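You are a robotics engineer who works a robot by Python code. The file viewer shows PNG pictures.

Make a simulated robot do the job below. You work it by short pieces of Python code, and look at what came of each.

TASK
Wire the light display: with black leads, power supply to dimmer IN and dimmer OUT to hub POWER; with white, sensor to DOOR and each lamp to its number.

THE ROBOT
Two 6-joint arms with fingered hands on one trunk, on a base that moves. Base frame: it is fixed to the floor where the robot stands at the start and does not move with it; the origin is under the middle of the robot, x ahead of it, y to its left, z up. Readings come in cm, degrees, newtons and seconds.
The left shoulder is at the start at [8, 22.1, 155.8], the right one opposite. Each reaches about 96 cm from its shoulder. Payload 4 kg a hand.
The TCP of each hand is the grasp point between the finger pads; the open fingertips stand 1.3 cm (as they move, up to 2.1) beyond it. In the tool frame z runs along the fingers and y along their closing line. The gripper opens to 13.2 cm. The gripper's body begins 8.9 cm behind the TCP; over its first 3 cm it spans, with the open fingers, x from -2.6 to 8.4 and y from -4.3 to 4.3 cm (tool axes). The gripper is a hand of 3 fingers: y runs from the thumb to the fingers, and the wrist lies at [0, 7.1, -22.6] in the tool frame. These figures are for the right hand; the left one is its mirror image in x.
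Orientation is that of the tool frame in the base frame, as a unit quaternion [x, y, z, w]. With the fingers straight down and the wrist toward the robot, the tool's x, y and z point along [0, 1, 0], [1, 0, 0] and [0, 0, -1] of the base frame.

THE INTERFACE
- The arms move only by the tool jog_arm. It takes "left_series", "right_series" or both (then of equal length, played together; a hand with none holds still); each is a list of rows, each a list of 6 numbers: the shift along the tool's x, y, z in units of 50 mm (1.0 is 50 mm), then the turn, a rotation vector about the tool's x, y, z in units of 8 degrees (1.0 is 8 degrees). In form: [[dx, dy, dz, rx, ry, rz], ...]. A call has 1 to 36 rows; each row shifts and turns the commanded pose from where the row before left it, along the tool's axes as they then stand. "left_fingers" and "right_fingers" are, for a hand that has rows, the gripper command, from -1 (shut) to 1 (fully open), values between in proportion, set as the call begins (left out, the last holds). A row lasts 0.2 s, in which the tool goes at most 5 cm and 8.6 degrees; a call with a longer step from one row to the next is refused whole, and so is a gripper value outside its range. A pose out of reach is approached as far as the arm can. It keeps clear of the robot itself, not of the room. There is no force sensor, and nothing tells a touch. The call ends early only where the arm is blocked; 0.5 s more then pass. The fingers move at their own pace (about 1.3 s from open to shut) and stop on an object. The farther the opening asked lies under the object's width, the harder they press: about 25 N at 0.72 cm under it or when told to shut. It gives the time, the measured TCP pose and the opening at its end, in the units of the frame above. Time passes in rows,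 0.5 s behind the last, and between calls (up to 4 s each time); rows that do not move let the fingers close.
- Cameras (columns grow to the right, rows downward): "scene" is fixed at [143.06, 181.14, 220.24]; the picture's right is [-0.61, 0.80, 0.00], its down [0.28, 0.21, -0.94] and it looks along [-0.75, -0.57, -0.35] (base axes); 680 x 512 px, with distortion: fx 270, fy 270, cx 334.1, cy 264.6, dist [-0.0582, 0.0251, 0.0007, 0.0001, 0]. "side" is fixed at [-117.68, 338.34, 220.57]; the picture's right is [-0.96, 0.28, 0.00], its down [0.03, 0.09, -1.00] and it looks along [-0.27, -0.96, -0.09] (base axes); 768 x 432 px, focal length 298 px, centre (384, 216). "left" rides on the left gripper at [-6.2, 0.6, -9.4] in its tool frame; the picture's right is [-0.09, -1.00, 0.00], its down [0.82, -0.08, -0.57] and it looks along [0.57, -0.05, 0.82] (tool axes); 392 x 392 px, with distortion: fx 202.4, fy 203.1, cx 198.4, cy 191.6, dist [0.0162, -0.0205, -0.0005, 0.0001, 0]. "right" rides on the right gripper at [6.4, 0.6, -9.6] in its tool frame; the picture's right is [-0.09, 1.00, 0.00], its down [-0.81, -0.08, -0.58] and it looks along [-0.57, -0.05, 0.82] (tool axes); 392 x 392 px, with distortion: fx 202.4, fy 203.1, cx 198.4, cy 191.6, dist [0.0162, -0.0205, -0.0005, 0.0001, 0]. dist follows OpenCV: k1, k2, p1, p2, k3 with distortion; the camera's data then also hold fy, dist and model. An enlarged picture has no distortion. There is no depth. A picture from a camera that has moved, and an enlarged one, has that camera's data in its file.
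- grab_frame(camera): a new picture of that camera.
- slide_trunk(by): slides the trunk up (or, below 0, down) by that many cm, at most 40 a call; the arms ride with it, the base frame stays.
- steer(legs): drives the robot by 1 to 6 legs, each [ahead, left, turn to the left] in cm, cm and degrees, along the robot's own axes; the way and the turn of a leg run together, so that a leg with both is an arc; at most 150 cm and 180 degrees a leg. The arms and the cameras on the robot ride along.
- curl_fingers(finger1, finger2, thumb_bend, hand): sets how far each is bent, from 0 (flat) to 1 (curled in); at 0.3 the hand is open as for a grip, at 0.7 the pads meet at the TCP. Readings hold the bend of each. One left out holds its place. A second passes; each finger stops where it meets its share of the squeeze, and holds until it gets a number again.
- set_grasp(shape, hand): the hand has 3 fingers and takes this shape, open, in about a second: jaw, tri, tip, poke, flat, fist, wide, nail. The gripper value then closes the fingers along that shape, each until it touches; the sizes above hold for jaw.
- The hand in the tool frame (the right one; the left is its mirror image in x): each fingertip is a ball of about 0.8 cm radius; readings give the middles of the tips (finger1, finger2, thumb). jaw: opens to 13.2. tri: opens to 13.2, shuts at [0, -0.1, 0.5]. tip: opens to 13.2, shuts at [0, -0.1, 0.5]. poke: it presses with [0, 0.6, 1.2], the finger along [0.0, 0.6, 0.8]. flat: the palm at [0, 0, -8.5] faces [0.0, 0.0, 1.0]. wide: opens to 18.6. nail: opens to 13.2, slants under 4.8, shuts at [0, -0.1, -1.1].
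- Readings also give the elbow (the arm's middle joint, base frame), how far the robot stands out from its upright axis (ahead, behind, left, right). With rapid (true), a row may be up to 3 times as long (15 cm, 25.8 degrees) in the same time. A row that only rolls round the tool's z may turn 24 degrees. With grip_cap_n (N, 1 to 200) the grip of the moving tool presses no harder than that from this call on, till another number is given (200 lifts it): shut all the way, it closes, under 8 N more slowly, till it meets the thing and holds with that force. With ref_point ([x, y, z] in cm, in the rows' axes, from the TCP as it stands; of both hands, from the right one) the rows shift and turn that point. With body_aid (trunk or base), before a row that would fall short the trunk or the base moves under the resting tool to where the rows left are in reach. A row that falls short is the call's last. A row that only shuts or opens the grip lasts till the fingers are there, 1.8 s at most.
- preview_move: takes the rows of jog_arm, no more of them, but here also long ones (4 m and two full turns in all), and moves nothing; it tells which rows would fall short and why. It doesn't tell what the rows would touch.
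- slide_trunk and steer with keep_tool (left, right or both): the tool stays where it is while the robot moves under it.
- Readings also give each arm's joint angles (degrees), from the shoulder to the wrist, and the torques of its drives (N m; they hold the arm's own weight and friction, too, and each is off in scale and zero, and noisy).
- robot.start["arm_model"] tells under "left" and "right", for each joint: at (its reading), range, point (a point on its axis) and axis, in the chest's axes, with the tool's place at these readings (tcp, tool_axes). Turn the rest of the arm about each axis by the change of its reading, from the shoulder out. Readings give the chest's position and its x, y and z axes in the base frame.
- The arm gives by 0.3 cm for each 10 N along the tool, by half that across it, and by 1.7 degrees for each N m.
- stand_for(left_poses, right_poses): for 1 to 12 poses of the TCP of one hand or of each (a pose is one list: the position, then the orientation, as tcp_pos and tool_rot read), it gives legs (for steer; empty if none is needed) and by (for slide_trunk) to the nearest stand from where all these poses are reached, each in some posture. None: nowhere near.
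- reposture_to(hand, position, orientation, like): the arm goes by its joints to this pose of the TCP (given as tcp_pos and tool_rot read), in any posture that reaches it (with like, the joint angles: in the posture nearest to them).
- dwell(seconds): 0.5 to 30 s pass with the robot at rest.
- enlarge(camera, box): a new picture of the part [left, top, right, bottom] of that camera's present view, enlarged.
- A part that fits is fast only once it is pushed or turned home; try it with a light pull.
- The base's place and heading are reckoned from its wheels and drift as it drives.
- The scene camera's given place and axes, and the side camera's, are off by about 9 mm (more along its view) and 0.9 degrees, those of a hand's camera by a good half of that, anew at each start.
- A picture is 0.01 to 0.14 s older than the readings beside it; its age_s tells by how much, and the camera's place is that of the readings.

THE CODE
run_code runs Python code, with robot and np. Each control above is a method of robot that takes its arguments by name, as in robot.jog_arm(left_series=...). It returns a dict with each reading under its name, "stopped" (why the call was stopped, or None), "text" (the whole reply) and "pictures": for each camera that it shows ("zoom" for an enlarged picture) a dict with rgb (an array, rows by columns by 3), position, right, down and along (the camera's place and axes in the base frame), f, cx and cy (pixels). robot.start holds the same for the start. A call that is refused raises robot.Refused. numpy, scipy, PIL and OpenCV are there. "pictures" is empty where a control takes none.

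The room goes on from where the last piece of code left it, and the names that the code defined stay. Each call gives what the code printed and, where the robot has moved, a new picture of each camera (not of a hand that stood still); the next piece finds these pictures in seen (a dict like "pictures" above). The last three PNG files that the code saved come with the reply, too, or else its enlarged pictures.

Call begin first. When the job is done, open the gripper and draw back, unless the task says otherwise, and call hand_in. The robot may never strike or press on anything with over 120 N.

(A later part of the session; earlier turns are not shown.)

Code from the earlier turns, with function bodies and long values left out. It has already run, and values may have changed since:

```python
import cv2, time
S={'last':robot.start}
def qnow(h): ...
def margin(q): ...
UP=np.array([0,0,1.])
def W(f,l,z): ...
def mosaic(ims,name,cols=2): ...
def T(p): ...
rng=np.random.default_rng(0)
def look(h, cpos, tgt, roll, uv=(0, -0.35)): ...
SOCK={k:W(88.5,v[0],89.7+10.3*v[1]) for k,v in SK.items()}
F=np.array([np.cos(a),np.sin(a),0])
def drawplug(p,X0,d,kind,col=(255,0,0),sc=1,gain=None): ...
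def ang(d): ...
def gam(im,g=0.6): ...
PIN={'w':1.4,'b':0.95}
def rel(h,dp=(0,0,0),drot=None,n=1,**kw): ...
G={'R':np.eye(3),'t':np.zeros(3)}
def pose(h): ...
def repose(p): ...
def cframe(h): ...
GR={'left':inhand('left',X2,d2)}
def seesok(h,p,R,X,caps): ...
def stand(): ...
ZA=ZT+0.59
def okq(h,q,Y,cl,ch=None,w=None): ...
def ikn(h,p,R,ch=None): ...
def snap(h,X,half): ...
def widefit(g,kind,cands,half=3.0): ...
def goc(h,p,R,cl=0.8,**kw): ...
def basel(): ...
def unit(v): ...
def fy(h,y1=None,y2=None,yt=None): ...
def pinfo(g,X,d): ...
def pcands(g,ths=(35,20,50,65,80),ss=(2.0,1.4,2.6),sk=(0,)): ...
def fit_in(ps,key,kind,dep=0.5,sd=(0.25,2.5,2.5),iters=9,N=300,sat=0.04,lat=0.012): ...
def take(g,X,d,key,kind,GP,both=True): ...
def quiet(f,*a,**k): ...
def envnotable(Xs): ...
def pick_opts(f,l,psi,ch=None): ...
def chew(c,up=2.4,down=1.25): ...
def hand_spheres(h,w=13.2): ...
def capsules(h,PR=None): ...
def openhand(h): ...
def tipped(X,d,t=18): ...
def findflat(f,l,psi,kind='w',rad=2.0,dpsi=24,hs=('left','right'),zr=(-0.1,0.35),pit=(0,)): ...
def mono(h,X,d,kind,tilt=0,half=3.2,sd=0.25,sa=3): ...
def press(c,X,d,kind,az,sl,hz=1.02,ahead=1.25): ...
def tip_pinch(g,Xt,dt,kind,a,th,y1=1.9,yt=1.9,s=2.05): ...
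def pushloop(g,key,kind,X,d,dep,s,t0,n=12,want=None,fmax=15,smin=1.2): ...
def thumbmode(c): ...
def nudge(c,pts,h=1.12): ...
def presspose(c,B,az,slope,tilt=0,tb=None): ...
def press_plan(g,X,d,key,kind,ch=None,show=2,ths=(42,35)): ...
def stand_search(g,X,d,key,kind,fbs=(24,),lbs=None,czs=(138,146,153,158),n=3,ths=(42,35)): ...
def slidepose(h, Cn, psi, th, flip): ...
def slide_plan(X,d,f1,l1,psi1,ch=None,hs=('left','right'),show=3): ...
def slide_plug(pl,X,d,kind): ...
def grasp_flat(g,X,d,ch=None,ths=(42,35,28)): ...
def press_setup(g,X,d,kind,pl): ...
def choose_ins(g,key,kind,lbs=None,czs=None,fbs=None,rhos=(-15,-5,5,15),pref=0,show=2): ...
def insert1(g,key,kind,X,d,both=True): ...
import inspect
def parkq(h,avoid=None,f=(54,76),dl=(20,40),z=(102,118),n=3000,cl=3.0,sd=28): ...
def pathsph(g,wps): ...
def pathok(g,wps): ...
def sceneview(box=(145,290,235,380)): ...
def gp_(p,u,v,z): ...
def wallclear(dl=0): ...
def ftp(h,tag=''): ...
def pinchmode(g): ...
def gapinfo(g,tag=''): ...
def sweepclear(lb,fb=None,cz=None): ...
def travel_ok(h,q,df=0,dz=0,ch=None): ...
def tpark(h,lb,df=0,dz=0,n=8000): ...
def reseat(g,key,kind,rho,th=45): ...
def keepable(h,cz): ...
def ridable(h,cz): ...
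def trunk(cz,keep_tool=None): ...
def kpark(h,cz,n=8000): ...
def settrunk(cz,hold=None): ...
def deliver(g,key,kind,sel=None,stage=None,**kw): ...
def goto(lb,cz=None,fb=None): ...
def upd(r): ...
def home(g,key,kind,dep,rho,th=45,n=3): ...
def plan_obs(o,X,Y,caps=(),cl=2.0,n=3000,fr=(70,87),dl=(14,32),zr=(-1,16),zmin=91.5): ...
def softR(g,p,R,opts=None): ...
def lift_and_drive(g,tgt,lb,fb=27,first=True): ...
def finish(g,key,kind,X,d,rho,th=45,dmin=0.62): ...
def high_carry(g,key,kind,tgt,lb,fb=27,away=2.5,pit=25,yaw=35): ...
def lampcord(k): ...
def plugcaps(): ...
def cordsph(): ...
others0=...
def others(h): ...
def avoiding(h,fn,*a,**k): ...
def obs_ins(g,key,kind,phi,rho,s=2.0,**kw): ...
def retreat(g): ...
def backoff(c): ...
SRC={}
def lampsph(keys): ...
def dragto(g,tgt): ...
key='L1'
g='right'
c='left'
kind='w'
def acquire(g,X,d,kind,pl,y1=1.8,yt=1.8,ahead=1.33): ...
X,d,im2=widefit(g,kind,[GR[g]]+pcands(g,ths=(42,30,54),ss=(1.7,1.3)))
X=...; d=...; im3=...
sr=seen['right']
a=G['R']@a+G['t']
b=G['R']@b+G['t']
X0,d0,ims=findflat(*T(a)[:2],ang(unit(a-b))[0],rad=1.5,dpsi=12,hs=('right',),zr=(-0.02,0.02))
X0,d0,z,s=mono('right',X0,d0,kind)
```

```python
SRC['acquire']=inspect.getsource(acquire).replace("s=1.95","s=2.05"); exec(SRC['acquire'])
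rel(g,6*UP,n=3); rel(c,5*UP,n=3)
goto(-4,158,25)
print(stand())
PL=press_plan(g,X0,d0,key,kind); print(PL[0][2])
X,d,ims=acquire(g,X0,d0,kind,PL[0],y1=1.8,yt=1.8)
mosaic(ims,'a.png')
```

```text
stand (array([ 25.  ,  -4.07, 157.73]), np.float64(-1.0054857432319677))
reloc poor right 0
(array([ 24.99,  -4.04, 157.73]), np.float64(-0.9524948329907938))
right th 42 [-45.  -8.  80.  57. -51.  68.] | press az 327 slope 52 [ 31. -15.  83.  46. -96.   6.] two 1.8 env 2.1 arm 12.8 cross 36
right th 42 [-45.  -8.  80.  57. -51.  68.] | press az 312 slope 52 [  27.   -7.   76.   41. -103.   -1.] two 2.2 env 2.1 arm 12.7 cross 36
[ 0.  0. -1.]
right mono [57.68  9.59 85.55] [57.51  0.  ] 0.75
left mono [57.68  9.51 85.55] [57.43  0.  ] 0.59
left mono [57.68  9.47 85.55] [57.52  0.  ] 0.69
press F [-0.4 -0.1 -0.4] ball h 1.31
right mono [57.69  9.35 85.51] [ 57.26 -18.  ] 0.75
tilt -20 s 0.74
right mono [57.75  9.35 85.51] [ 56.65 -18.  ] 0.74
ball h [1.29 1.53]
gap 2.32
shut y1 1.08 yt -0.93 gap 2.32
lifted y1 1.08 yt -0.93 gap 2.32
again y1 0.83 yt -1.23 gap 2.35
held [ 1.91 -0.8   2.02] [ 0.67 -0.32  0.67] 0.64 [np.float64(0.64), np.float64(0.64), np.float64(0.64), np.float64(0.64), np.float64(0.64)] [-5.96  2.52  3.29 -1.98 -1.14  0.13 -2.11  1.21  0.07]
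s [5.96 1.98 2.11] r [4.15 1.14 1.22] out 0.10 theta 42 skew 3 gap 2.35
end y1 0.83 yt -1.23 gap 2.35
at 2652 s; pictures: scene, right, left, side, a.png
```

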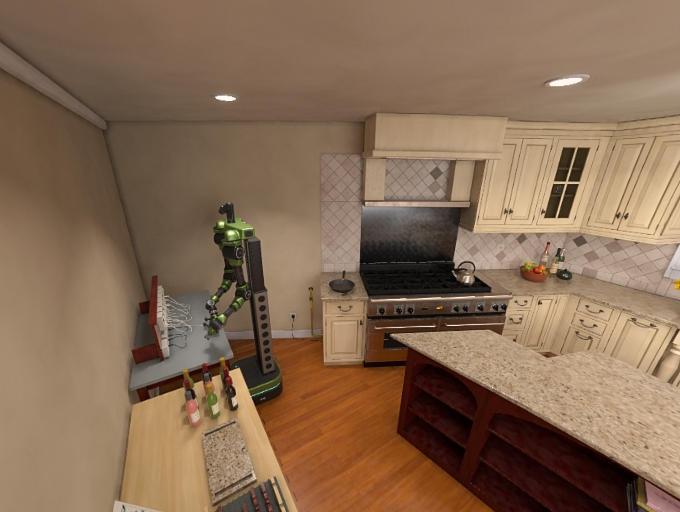

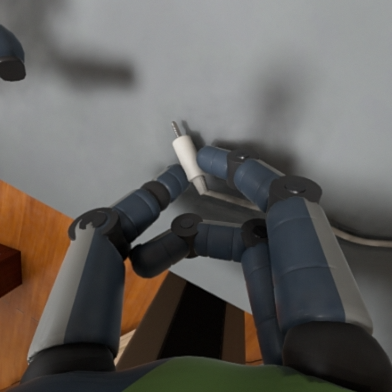

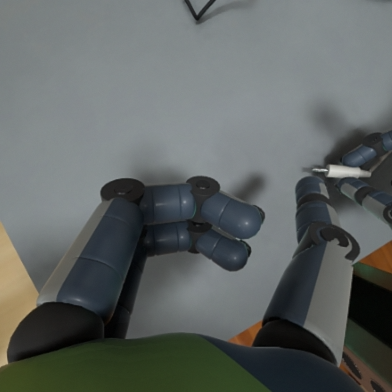

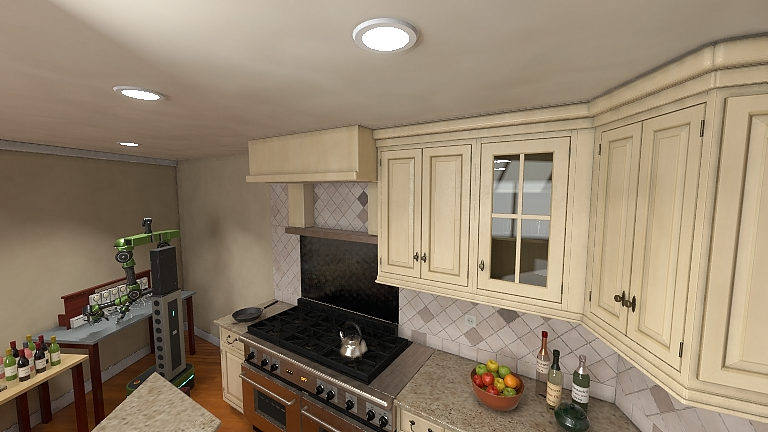

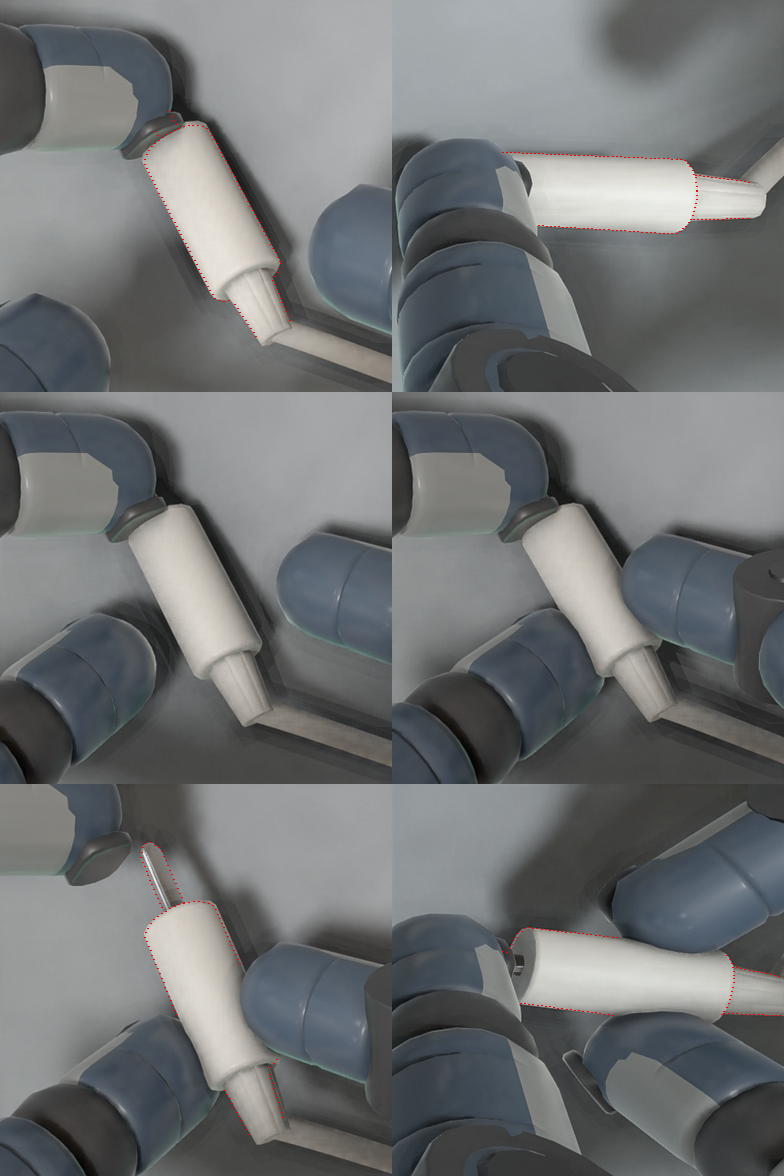

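```python
avoiding(c,parkq,c,f=(56,72),dl=(16,30),z=(102,116),n=8000)
high_carry(g,key,kind,W(66,-8,106),-8,away=-1.5)
X,d,rho,ims=deliver(g,key,kind,rhos=(-15,-5,5),czs=(148,152,156),pref=-5,stage=W(73,-19,106)); gapinfo(g)
mosaic(ims,'a.png')
```

```text
y1 0.83 yt -1.13 gap 2.26
{'left': 3.4, 'right': 5.9} True
stand (array([ 27.  ,  -8.11, 157.77]), np.float64(-0.9449966468465278))
 y1 0.83 yt -1.13 gap 2.26
reloc poor right 0
True
ins fb 27 lb -8 cz 152 rho -5 [ -7.  -6. 104.  40. -45.  90.] plugs 4.6 env 3.7
ins fb 27 lb -8 cz 148 rho -5 [ -7.  -5. 110.  37. -50.  95.] plugs 4.6 env 3.7
reloc True
obs 336 [array([ 80.,  10., 104.]), array([ 82.,   0., 109.])]
held [ 1.94 -0.77  1.88] [ 0.66 -0.36  0.66] 0.66 [np.float64(0.66), np.float64(0.66), np.float64(0.66)] [-5.74  2.66  3.34 -1.93 -1.04  0.02 -2.    1.22  0.  ]
s [5.74 1.93 2.  ] r [4.27 1.04 1.22] out 0.01 theta 41 skew 2 gap 2.26
tip [-2.55 -0. 0.25] ang [1.8 0.7] s 0.64 lm [4, 5] slip [ 0. 0. -0.] t 2676.2 tip [-1. -0.03 0.03] ang [0.2 0.4] s 0.60 lm [2, 5] slip [ 0.01 -0.01 0.03] t 2677.1 tip [-0.34 0.01 -0.07] ang [-0.2 0.3] s 0.56 lm [3, 6] slip [-0.02 0. 0.01] t 2677.9 tip [-0.35 0.07 0.09] ang [0.1 0.4] s 0.55 lm [3, 6] slip [ 0. 0. -0.01] t 2678.5 tip [-0.13 -0.03 -0.06] ang [-0.1 0.3] s 0.55 lm [3, 6] slip [-0. -0.01 0.03] t 2679.2 tip [-0.11 -0.02 -0.05] ang [-0.1 0.3] s 0.55 lm [3, 6] slip [-0. -0. 0.01] t 2679.4
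 y1 0.83 yt -1.13 gap 2.26
at 2679 s; pictures: scene, right, left, side, a.png
```

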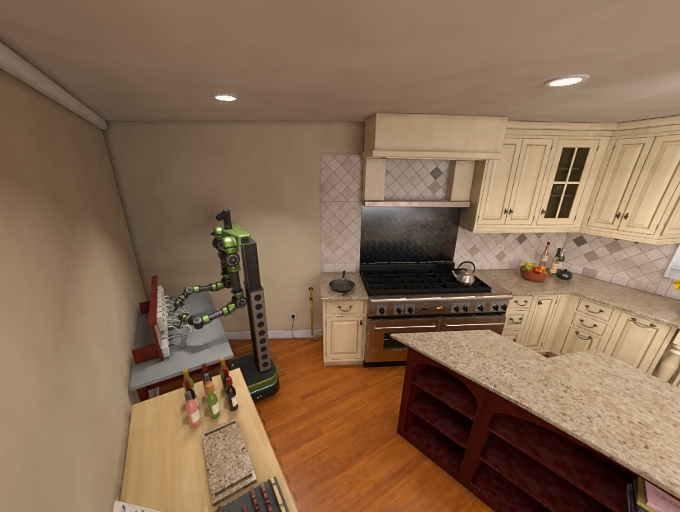

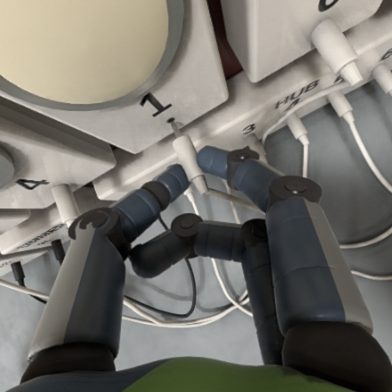

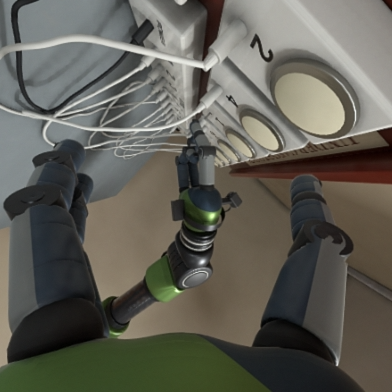

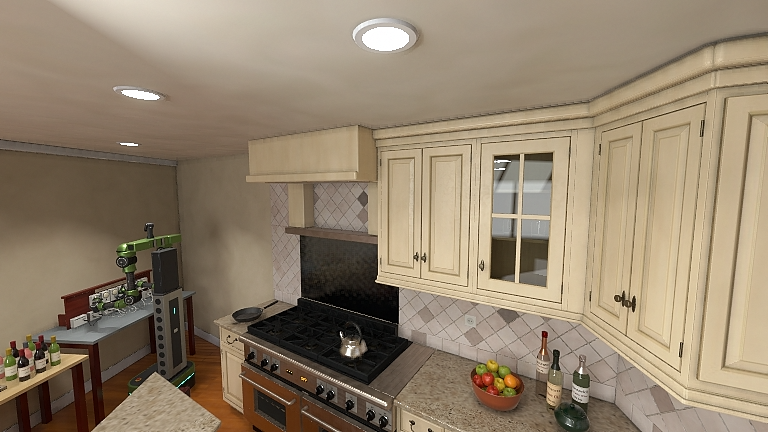

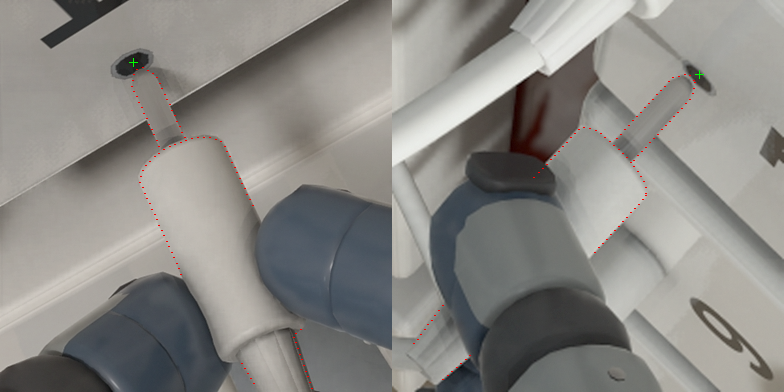

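```python
mosaic([gam(i,0.8) for i in quiet(finish,g,key,kind,X,d,rho)],'a.png')
```

```text
0.17(0.8,0.3) F 3 s 1.99 0.37(0.9,1.2) F 5 s 1.99 0.44(4.7,-1.4) F 5 s 1.94 0.73(1.0,-0.3) F 5 s 1.69 0.76(-4.3,-1.3) F 6 s 1.50 0.79(3.5,-2.0) F 5 s 1.45 0.79(3.7,-0.5) F 9 s 1.33 0.79(1.1,-0.8) 0.82(1.2,-0.7) 0.81(1.2,0.6) F [1. 0.4 0.6] 0.87(0.7,1.0) F [ 9.5 1.2 -1. ] 1.22(0.8,0.6) F [ 9.3 1. -0.4] 1.41(-0.1,-0.2) F [12.3 0.3 -0.2] pull 1.45(1.5,-0.1) F [-4.8 -1.6 1.5] 1.41(-2.4,-0.6) F [ 7.7 2.7 -0.2] 1.39(3.3,1.9) F [ 9.4 -1.4 -2.9] 1.45(-0.6,0.2) F [ 6.9 2.2 -2.1] 1.41(-0.7,1.8) F [11.1 4.7 -3.5] 1.40(-3.1,1.0) F [ 4.7 3.5 -1.1] 1.39(-1.4,0.6) 1.36(-1.2,0.6) DONE ['H1', 'H2', 'H3', 'H4', 'H5', 'H6', 'H7', 'HD', 'HP', 'IN', 'L1', 'L2', 'L3', 'L4', 'L5', 'L6', 'L7', 'OUT', 'PS', 'SE']
at 2706 s; pictures: scene, right, side, a.png
```

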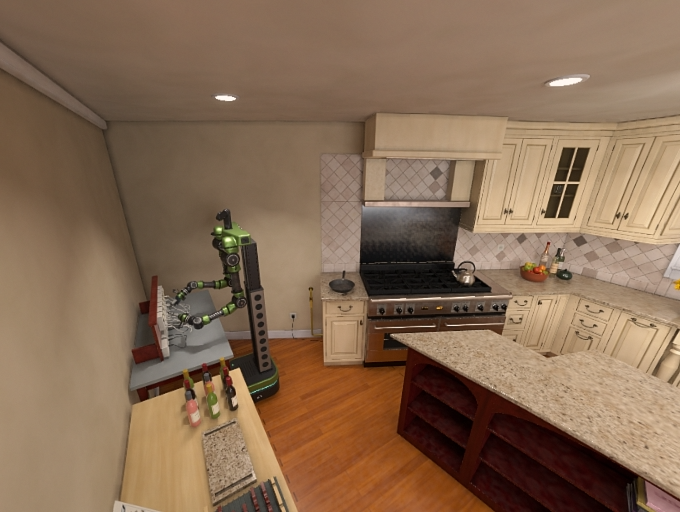

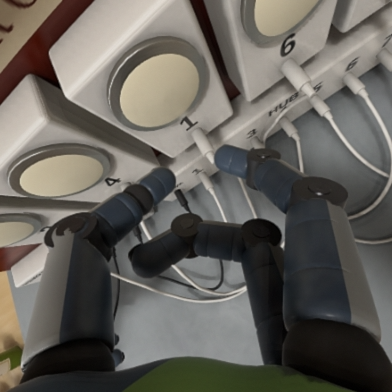

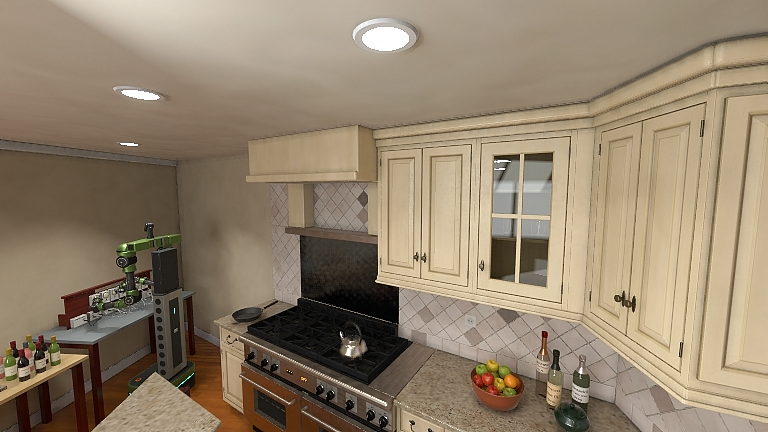

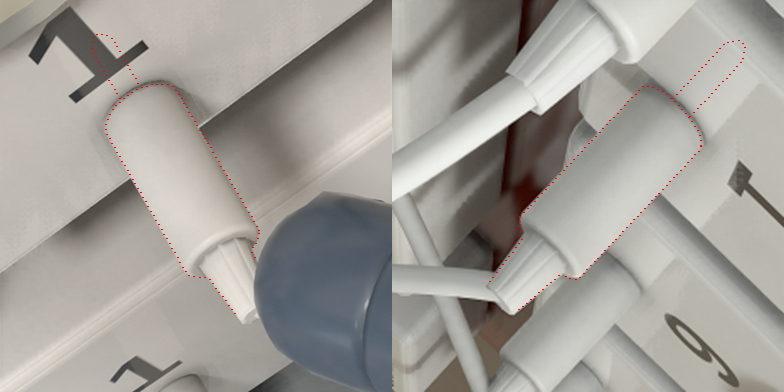

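```python
ims=[gam(i,0.8) for i in quiet(reseat,g,key,kind,rho)]; mosaic(ims,'a.png')
```

```text
1.38(-1.3,0.6) 1.41(-1.1,0.8) 1.41(-2.0,0.1) F [0.9 1. 0.2] 1.41(-0.7,-0.2) F [ 5.4 -0.4 2.1] 1.41(0.0,-0.3) F [12.1 -1.3 0.4] 1.38(-0.5,-0.5) F [10.8 2. -0.4] 1.37(-0.4,0.1) 1.38(-0.2,-0.1) DONE ['H1', 'H2', 'H3', 'H4', 'H5', 'H6', 'H7', 'HD', 'HP', 'IN', 'L1', 'L2', 'L3', 'L4', 'L5', 'L6', 'L7', 'OUT', 'PS', 'SE']
at 2717 s; pictures: scene, right, side, a.png
```

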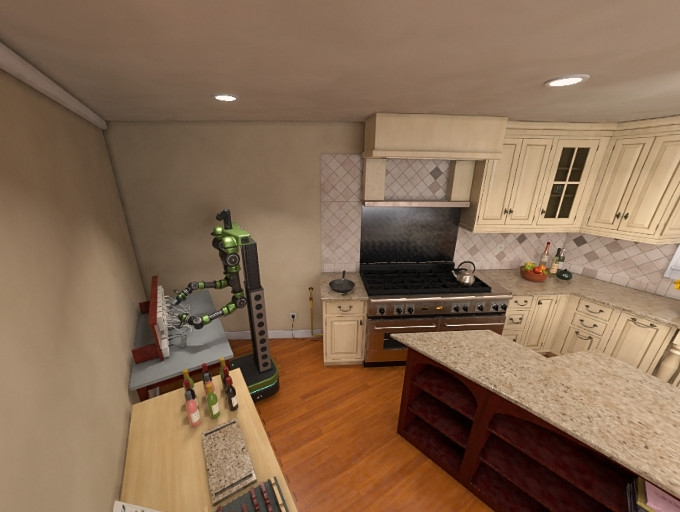

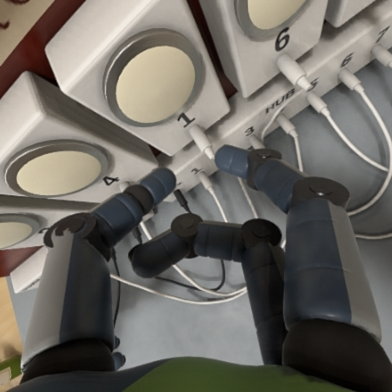

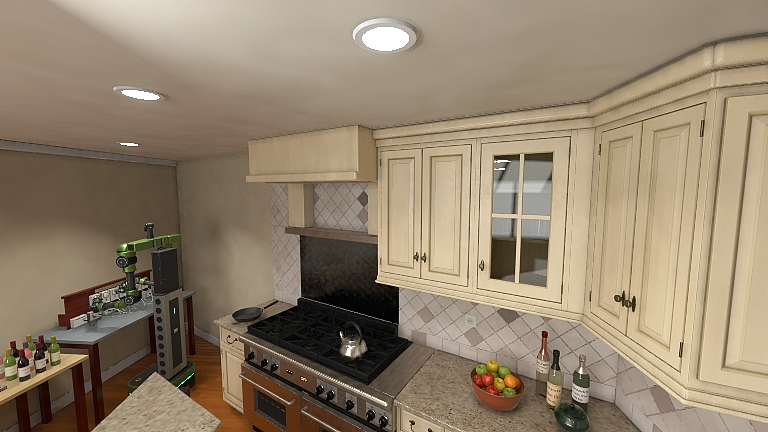

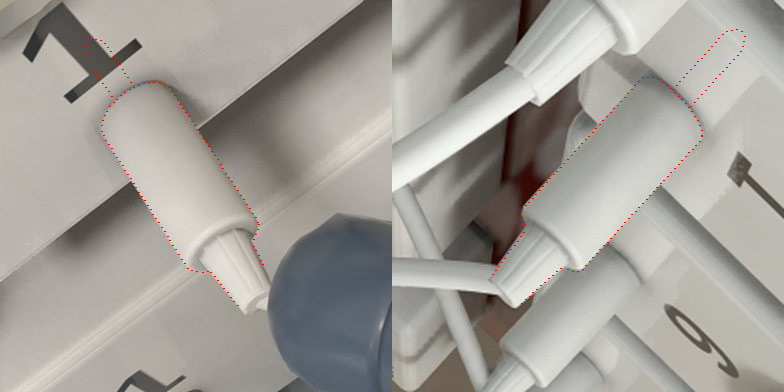

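```python
retreat(g); goto(basel(),156)
def inspect_at(h,l,keys,n=2500):
    Y=others(h); q0=qnow(h); out=[]; tg=W(88,l,94)
    for k in range(n):
        cp=W(rng.uniform(80,86.5),l+rng.uniform(-3,3),rng.uniform(114,122)); p,R=look(h,cp,tg,rng.uniform(-180,180),(rng.uniform(-0.1,0.1),rng.uniform(-0.55,-0.25))); q=ikn(h,p,R)
        if q is None or margin(q)<5 or q[4]>-15 or not okq(h,q,Y,2.0,None,13.2): continue
        ns=sum(bool(seesok(h,p,R,np.array([SOCK[k_],SOCK[k_]-2*F]),[])) for k_ in keys)
        out.append((-ns*30+(87-T(cp)[0])*4+np.abs(q-q0).max()*0.1,p,R,ns))
    for _,p,R,ns in sorted(out,key=lambda x:x[0])[:6]:
        try: goc(h,p,R,1.0); return ns
        except RuntimeError as e: print(e)
    raise RuntimeError('no view')
def shots(h,keys):
    ims=[]
    for k in keys:
        kd='b' if k in ('PS','IN','OUT','HP') else 'w'; z=snap(h,SOCK[k]-1.2*F,2.2); repose(z)
        im=np.ascontiguousarray(gam(z['rgb'],0.8)); cv2.putText(im,k,(8,30),cv2.FONT_HERSHEY_SIMPLEX,1,(255,255,0),2); ims.append(im); fit_in([z],k,kd,PIN[kd]-0.02,sd=(0.15,1.5,1.5))
    return ims
def sheet(ims,fn,w=3):
    ims=[cv2.resize(np.asarray(i),(392,392)) for i in ims]; ims+=[np.zeros_like(ims[0])]*(-len(ims)%w)
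    from PIL import Image
    Image.fromarray(np.vstack([np.hstack(ims[i:i+w]) for i in range(0,len(ims),w)])).save(fn)
avoiding('right',parkq,'right',f=(56,70),dl=(20,34),z=(104,120),n=8000)
ks=['PS','IN','OUT','L2']; print(avoiding('left',inspect_at,'left',5,ks)); sheet(shots('left',ks),'a.png',2)
ks=['HP','H1','H2','L4','L1','H3']; print(avoiding('left',inspect_at,'left',-17,ks)); sheet(shots('left',ks),'b.png')
```

```text
4
PS depth 0.95 of 0.95  yaw 0.0 pitch 4.2  s 0.71
IN depth 0.92 of 0.95  yaw 1.0 pitch 2.3  s 0.78
OUT depth 0.92 of 0.95  yaw 0.2 pitch 2.3  s 0.80
L2 depth 1.37 of 1.40  yaw -0.6 pitch -1.1  s 0.55
6
HP depth 1.07 of 0.95  yaw 1.3 pitch 2.2  s 0.76
H1 depth 1.52 of 1.40  yaw -0.2 pitch -1.4  s 0.68
H2 depth 1.49 of 1.40  yaw -0.8 pitch 4.1  s 0.23
L4 depth 1.47 of 1.40  yaw 0.7 pitch -0.9  s 0.50
L1 depth 1.35 of 1.40  yaw -0.9 pitch 6.0  s 0.44
H3 depth 1.51 of 1.40  yaw -0.6 pitch -1.5  s 0.60
at 2729 s; pictures: scene, right, left, side, a.png, b.png
```

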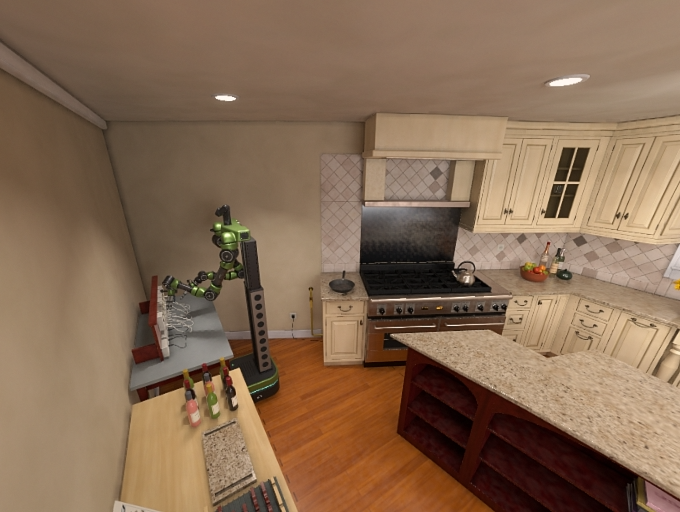

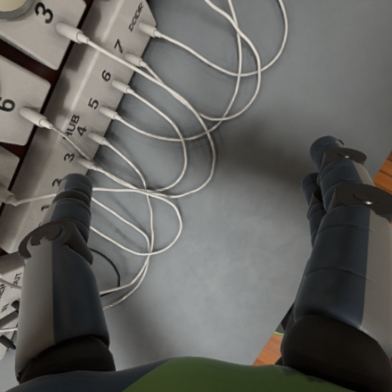

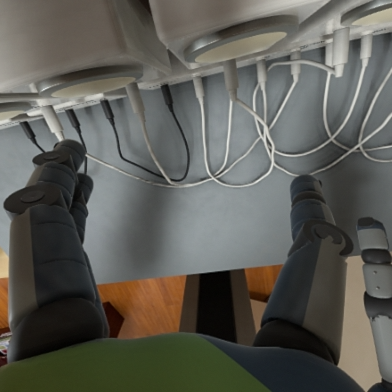

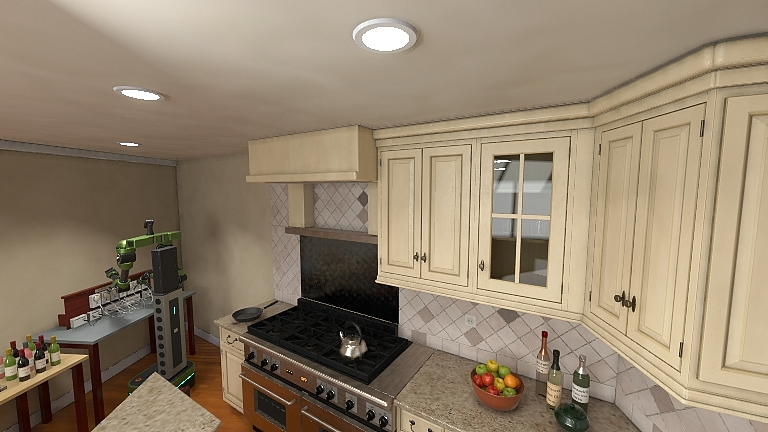

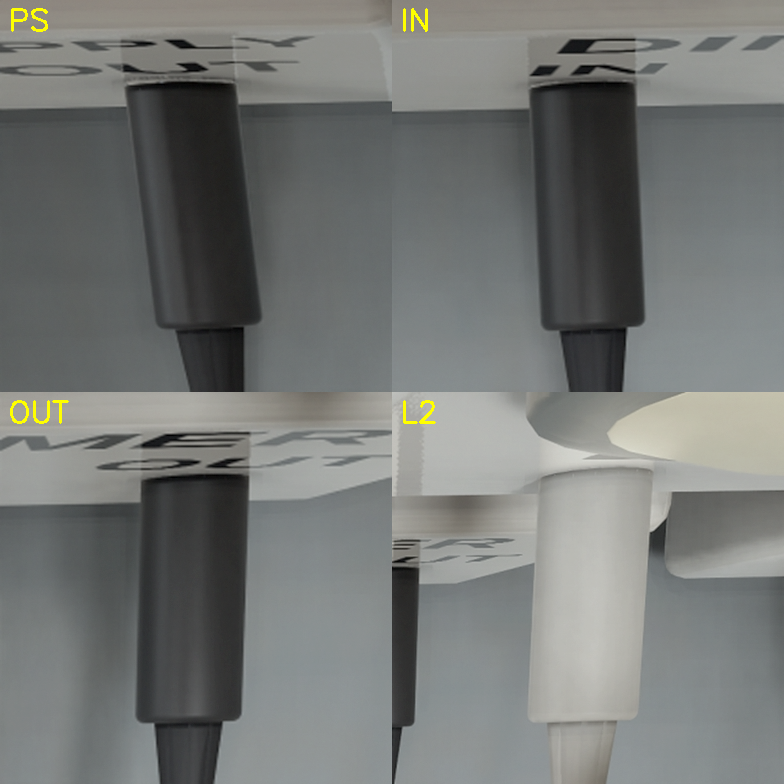

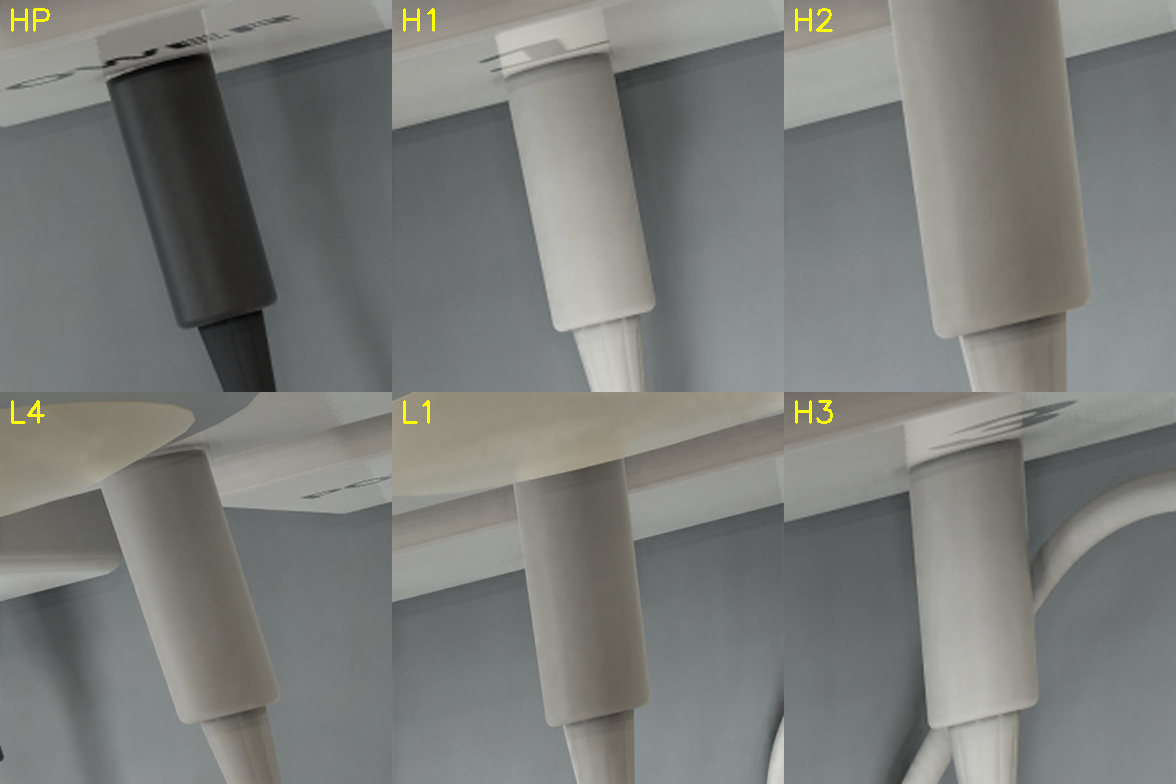

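```python
def sideview(h,key,dl=(10,20),fr=(82,87),zr=(2,8)):
    Y=others0(h); c_=plan_obs(h,SOCK[key]-1.0*F,Y,(),fr=fr,dl=dl,zr=zr,zmin=89.5)
    for x in c_[:8]:
        try: avoiding(h,goc,h,x[1],x[2],1.0); return x[4]
        except RuntimeError as e: print(e)
    raise RuntimeError('no side view')
print(avoiding('left',inspect_at,'left',10,['PS','IN']))
ims=[]
for k in ('PS','IN'):
    z=snap('left',SOCK[k]-0.3*F,1.0); ims.append(gam(z['rgb'],0.6))
print(sideview('left','PS',dl=(14,22),zr=(5,10)))
vs=[]
for k in ('PS','IN'):
    z=snap('left',SOCK[k]-1.2*F,2.2); repose(z); X_,d_,dp=fit_in([z],k,'b',0.93,sd=(0.1,2,2)); ims.append(gam(z['rgb'],0.6))
sheet(ims,'a.png',2)
```

```text
2
Traceback (most recent call last):
  File "code309", line 12, in <module>
    print(sideview('left','PS',dl=(14,22),zr=(5,10)))
          ~~~~~~~~^^^^^^^^^^^^^^^^^^^^^^^^^^^^^^^^^^
  File "code309", line 7, in sideview
    raise RuntimeError('no side view')
RuntimeError: no side view
at 2732 s; pictures: scene, left, side, 7051_zoom.png, 7052_zoom.png
```

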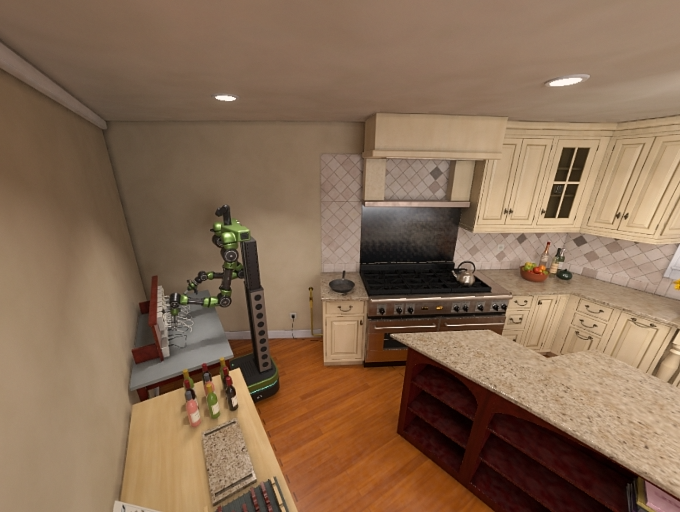

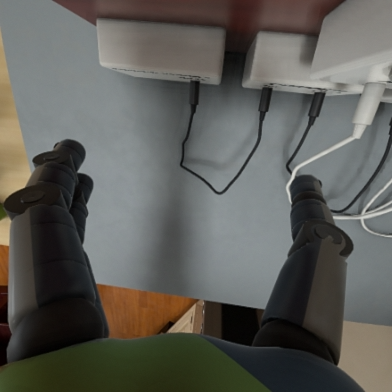

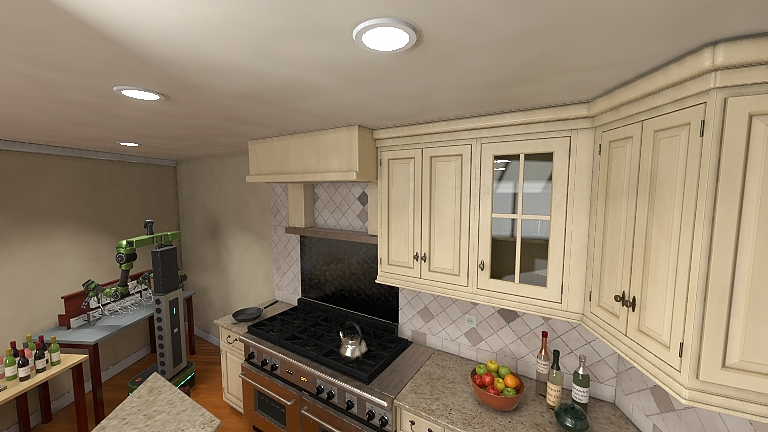

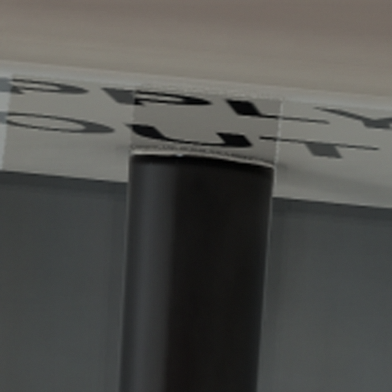

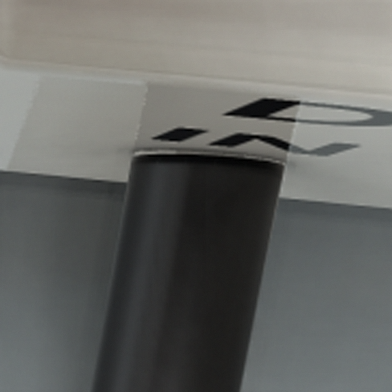

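```python
avoiding('left',tpark,'left',-34); goto(-34,156,27)
def inspect_at(h,l,keys,n=2500,fr=(80,83.5)):
    Y=others(h); q0=qnow(h); out=[]; tg=W(88,l,94)
    for k in range(n):
        cp=W(rng.uniform(*fr),l+rng.uniform(-2,2),rng.uniform(114,122)); p,R=look(h,cp,tg,rng.uniform(-180,180),(rng.uniform(-0.1,0.1),rng.uniform(-0.55,-0.25))); q=ikn(h,p,R)
        if q is None or margin(q)<5 or q[4]>-15 or not okq(h,q,Y,2.0,None,13.2): continue
        ns=sum(bool(seesok(h,p,R,np.array([SOCK[k_],SOCK[k_]-2*F]),[])) for k_ in keys)
        out.append((-ns*30+(87-T(cp)[0])*4+np.abs(q-q0).max()*0.1,p,R,ns))
    for _,p,R,ns in sorted(out,key=lambda x:x[0])[:6]:
        try: goc(h,p,R,1.0); return ns
        except RuntimeError as e: print(e)
    raise RuntimeError('no view')
avoiding('right',parkq,'right',f=(56,70),dl=(22,34),z=(104,120),n=8000)
ks=['H2','L1','H4','L6','H5','L4']; print(avoiding('left',inspect_at,'left',-26,ks)); sheet(shots('left',ks),'a.png')
avoiding('left',parkq,'left',f=(56,70),dl=(18,34),z=(104,120),n=8000)
ks=['H6','H7','L3','L7','HD','H5']; print(avoiding('right',inspect_at,'right',-45,ks)); sheet(shots('right',ks),'b.png')
ks=['SE','L5','HD']; print(avoiding('right',inspect_at,'right',-55,ks)); sheet(shots('right',ks),'c.png')
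```

```text
stand (array([ 26.88, -33.88, 155.52]), np.float64(-1.119874399155338))
6
H2 depth 1.48 of 1.40  yaw -0.3 pitch 0.8  s 0.54
L1 depth 1.42 of 1.40  yaw 1.8 pitch -8.1  s 0.54
H4 depth 1.43 of 1.40  yaw 0.2 pitch -0.9  s 0.59
L6 depth 1.43 of 1.40  yaw -1.8 pitch -6.4  s 0.60
H5 depth 1.42 of 1.40  yaw -1.0 pitch -3.9  s 0.64
L4 depth 1.38 of 1.40  yaw 6.9 pitch -10.0  s 0.66
6
H6 depth 1.43 of 1.40  yaw 0.1 pitch 6.6  s 0.30
H7 depth 1.40 of 1.40  yaw -0.4 pitch -0.2  s 0.58
L3 depth 1.41 of 1.40  yaw -0.0 pitch 0.3  s 0.62
L7 depth 1.38 of 1.40  yaw -1.0 pitch -3.3  s 0.68
HD depth 1.39 of 1.40  yaw -0.5 pitch -1.9  s 0.64
H5 depth 1.42 of 1.40  yaw -1.2 pitch 3.2  s 0.58
3
SE depth 1.36 of 1.40  yaw -1.5 pitch -6.3  s 0.65
L5 depth 1.36 of 1.40  yaw -1.0 pitch -1.0  s 0.53
HD depth 1.44 of 1.40  yaw -0.8 pitch 2.6  s 0.36
at 2744 s; pictures: scene, right, left, side, a.png, b.png, c.png
```

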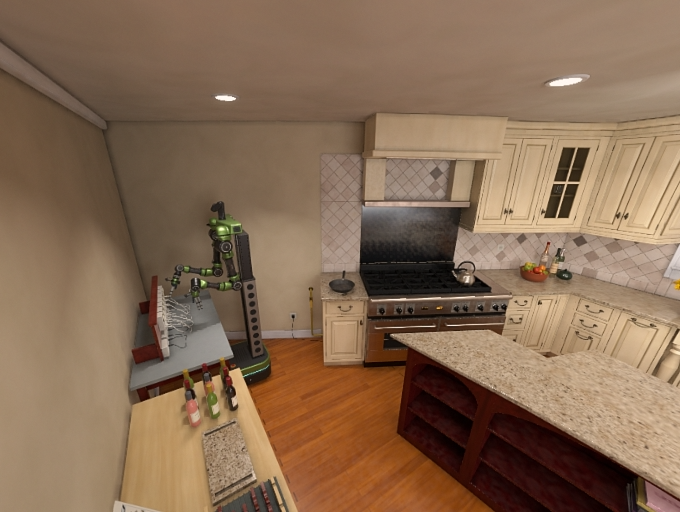

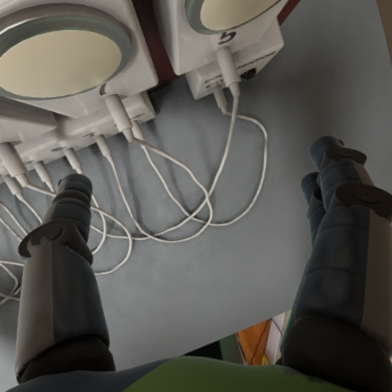

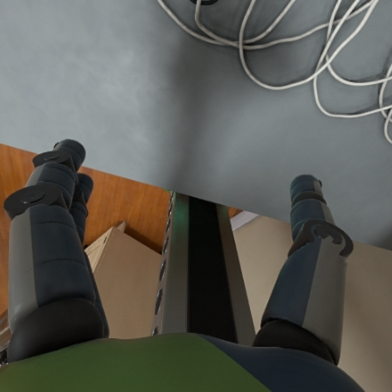

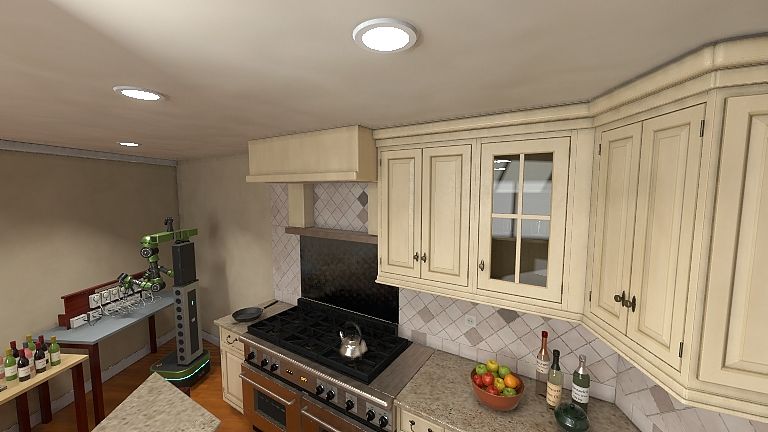

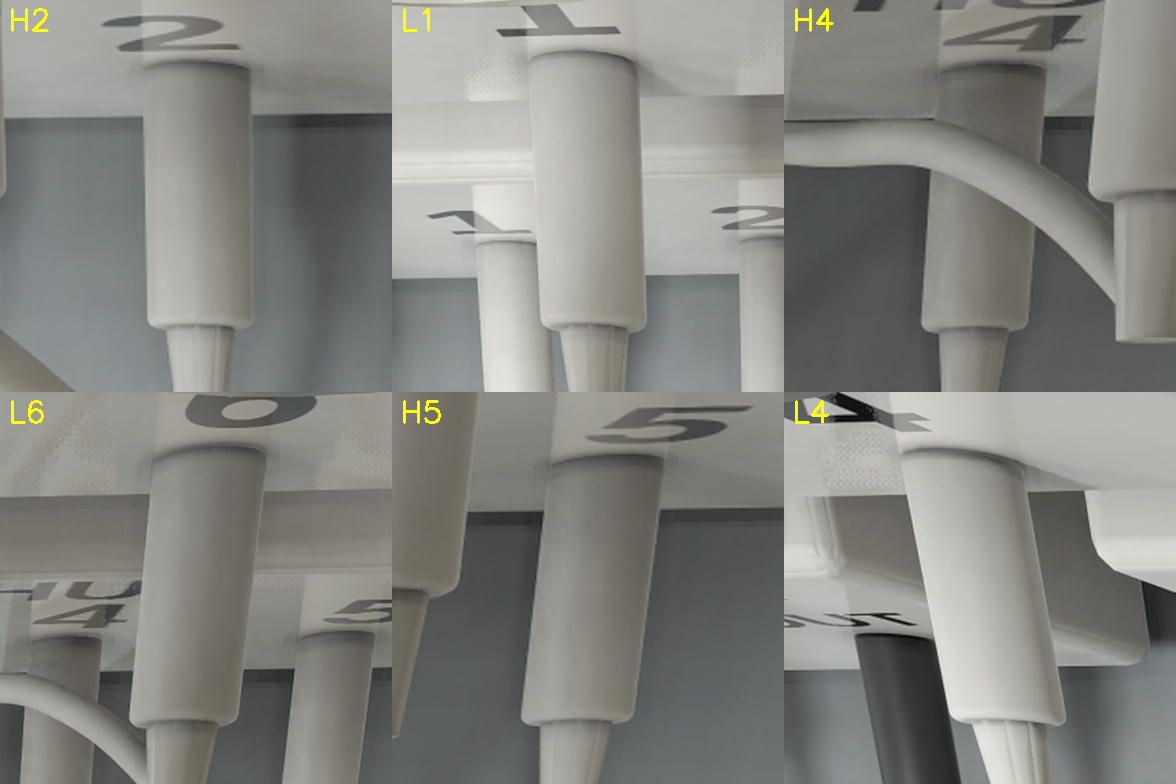

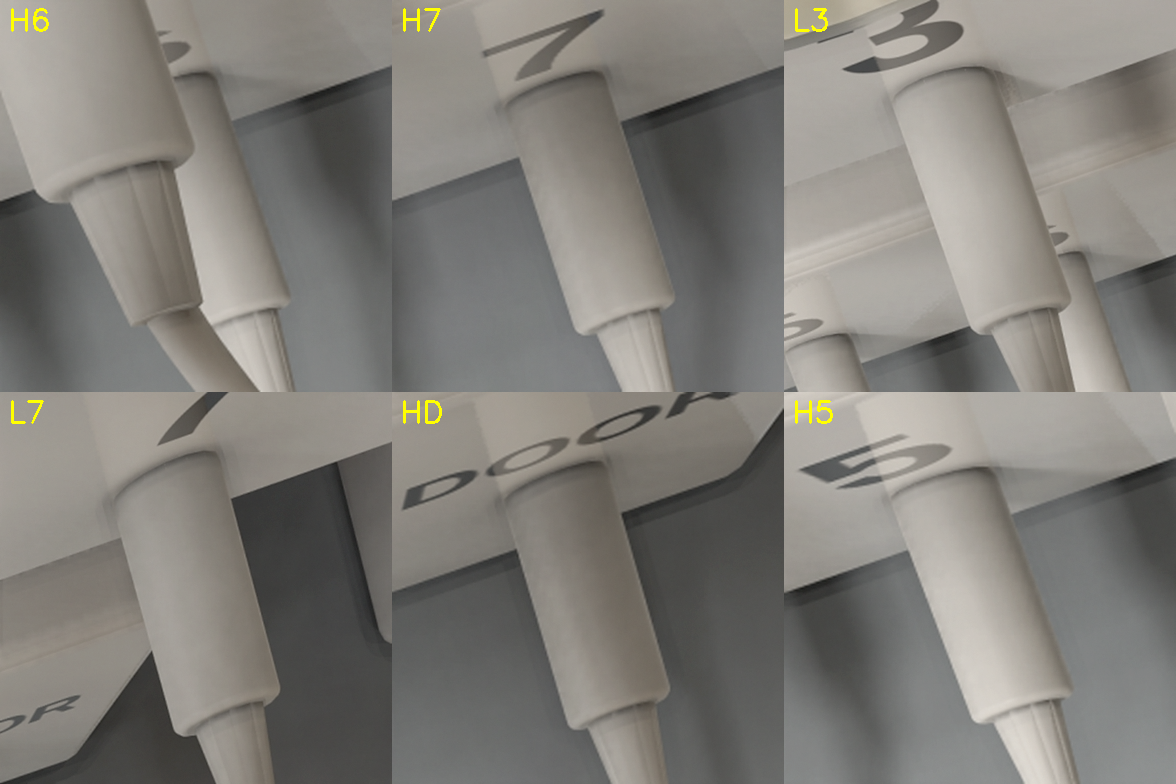

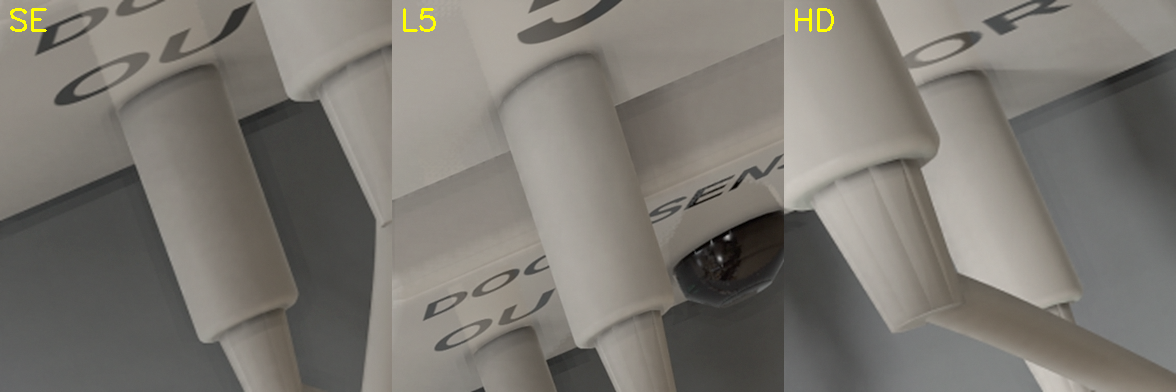

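```python
avoiding('right',parkq,'right',f=(56,66),dl=(14,30),z=(108,122),n=8000)
Y=others('left'); q0=qnow('left'); out=[]
for k in range(3000):
    cp=W(rng.uniform(46,54),rng.uniform(-28,-18),rng.uniform(120,130)); p,R=look('left',cp,W(85,-24,93),rng.uniform(-15,15),(0,rng.uniform(-0.55,-0.4))); q=ikn('left',p,R)
    if q is not None and margin(q)>5 and q[4]<-15 and okq('left',q,Y,3,None,13.2): out.append((np.abs(q-q0).max(),p,R))
print(len(out))
if out:
    _,p,R=min(out,key=lambda x:x[0]); avoiding('left',goc,'left',p,R,1.5)
za=robot.enlarge(camera='left',box=[0,10,200,210])['pictures']['zoom']['rgb']; zb=robot.enlarge(camera='left',box=[100,10,300,210])['pictures']['zoom']['rgb']; zc=robot.enlarge(camera='left',box=[192,10,392,210])['pictures']['zoom']['rgb']
sheet([gam(i,0.8) for i in (za,zb,zc)],'a.png'); mosaic([sceneview(),sceneview((120,270,300,450))],'b.png')
print(T(pose('left')[0]), T(pose('right')[0]), S['last']['left_width'], S['last']['right_width'])
```

```text
133
[ 59.1  -21.69 111.75] [ 62.8  -53.71 111.16] 13.21 13.2
at 2748 s; pictures: scene, right, left, side, a.png, b.png
```

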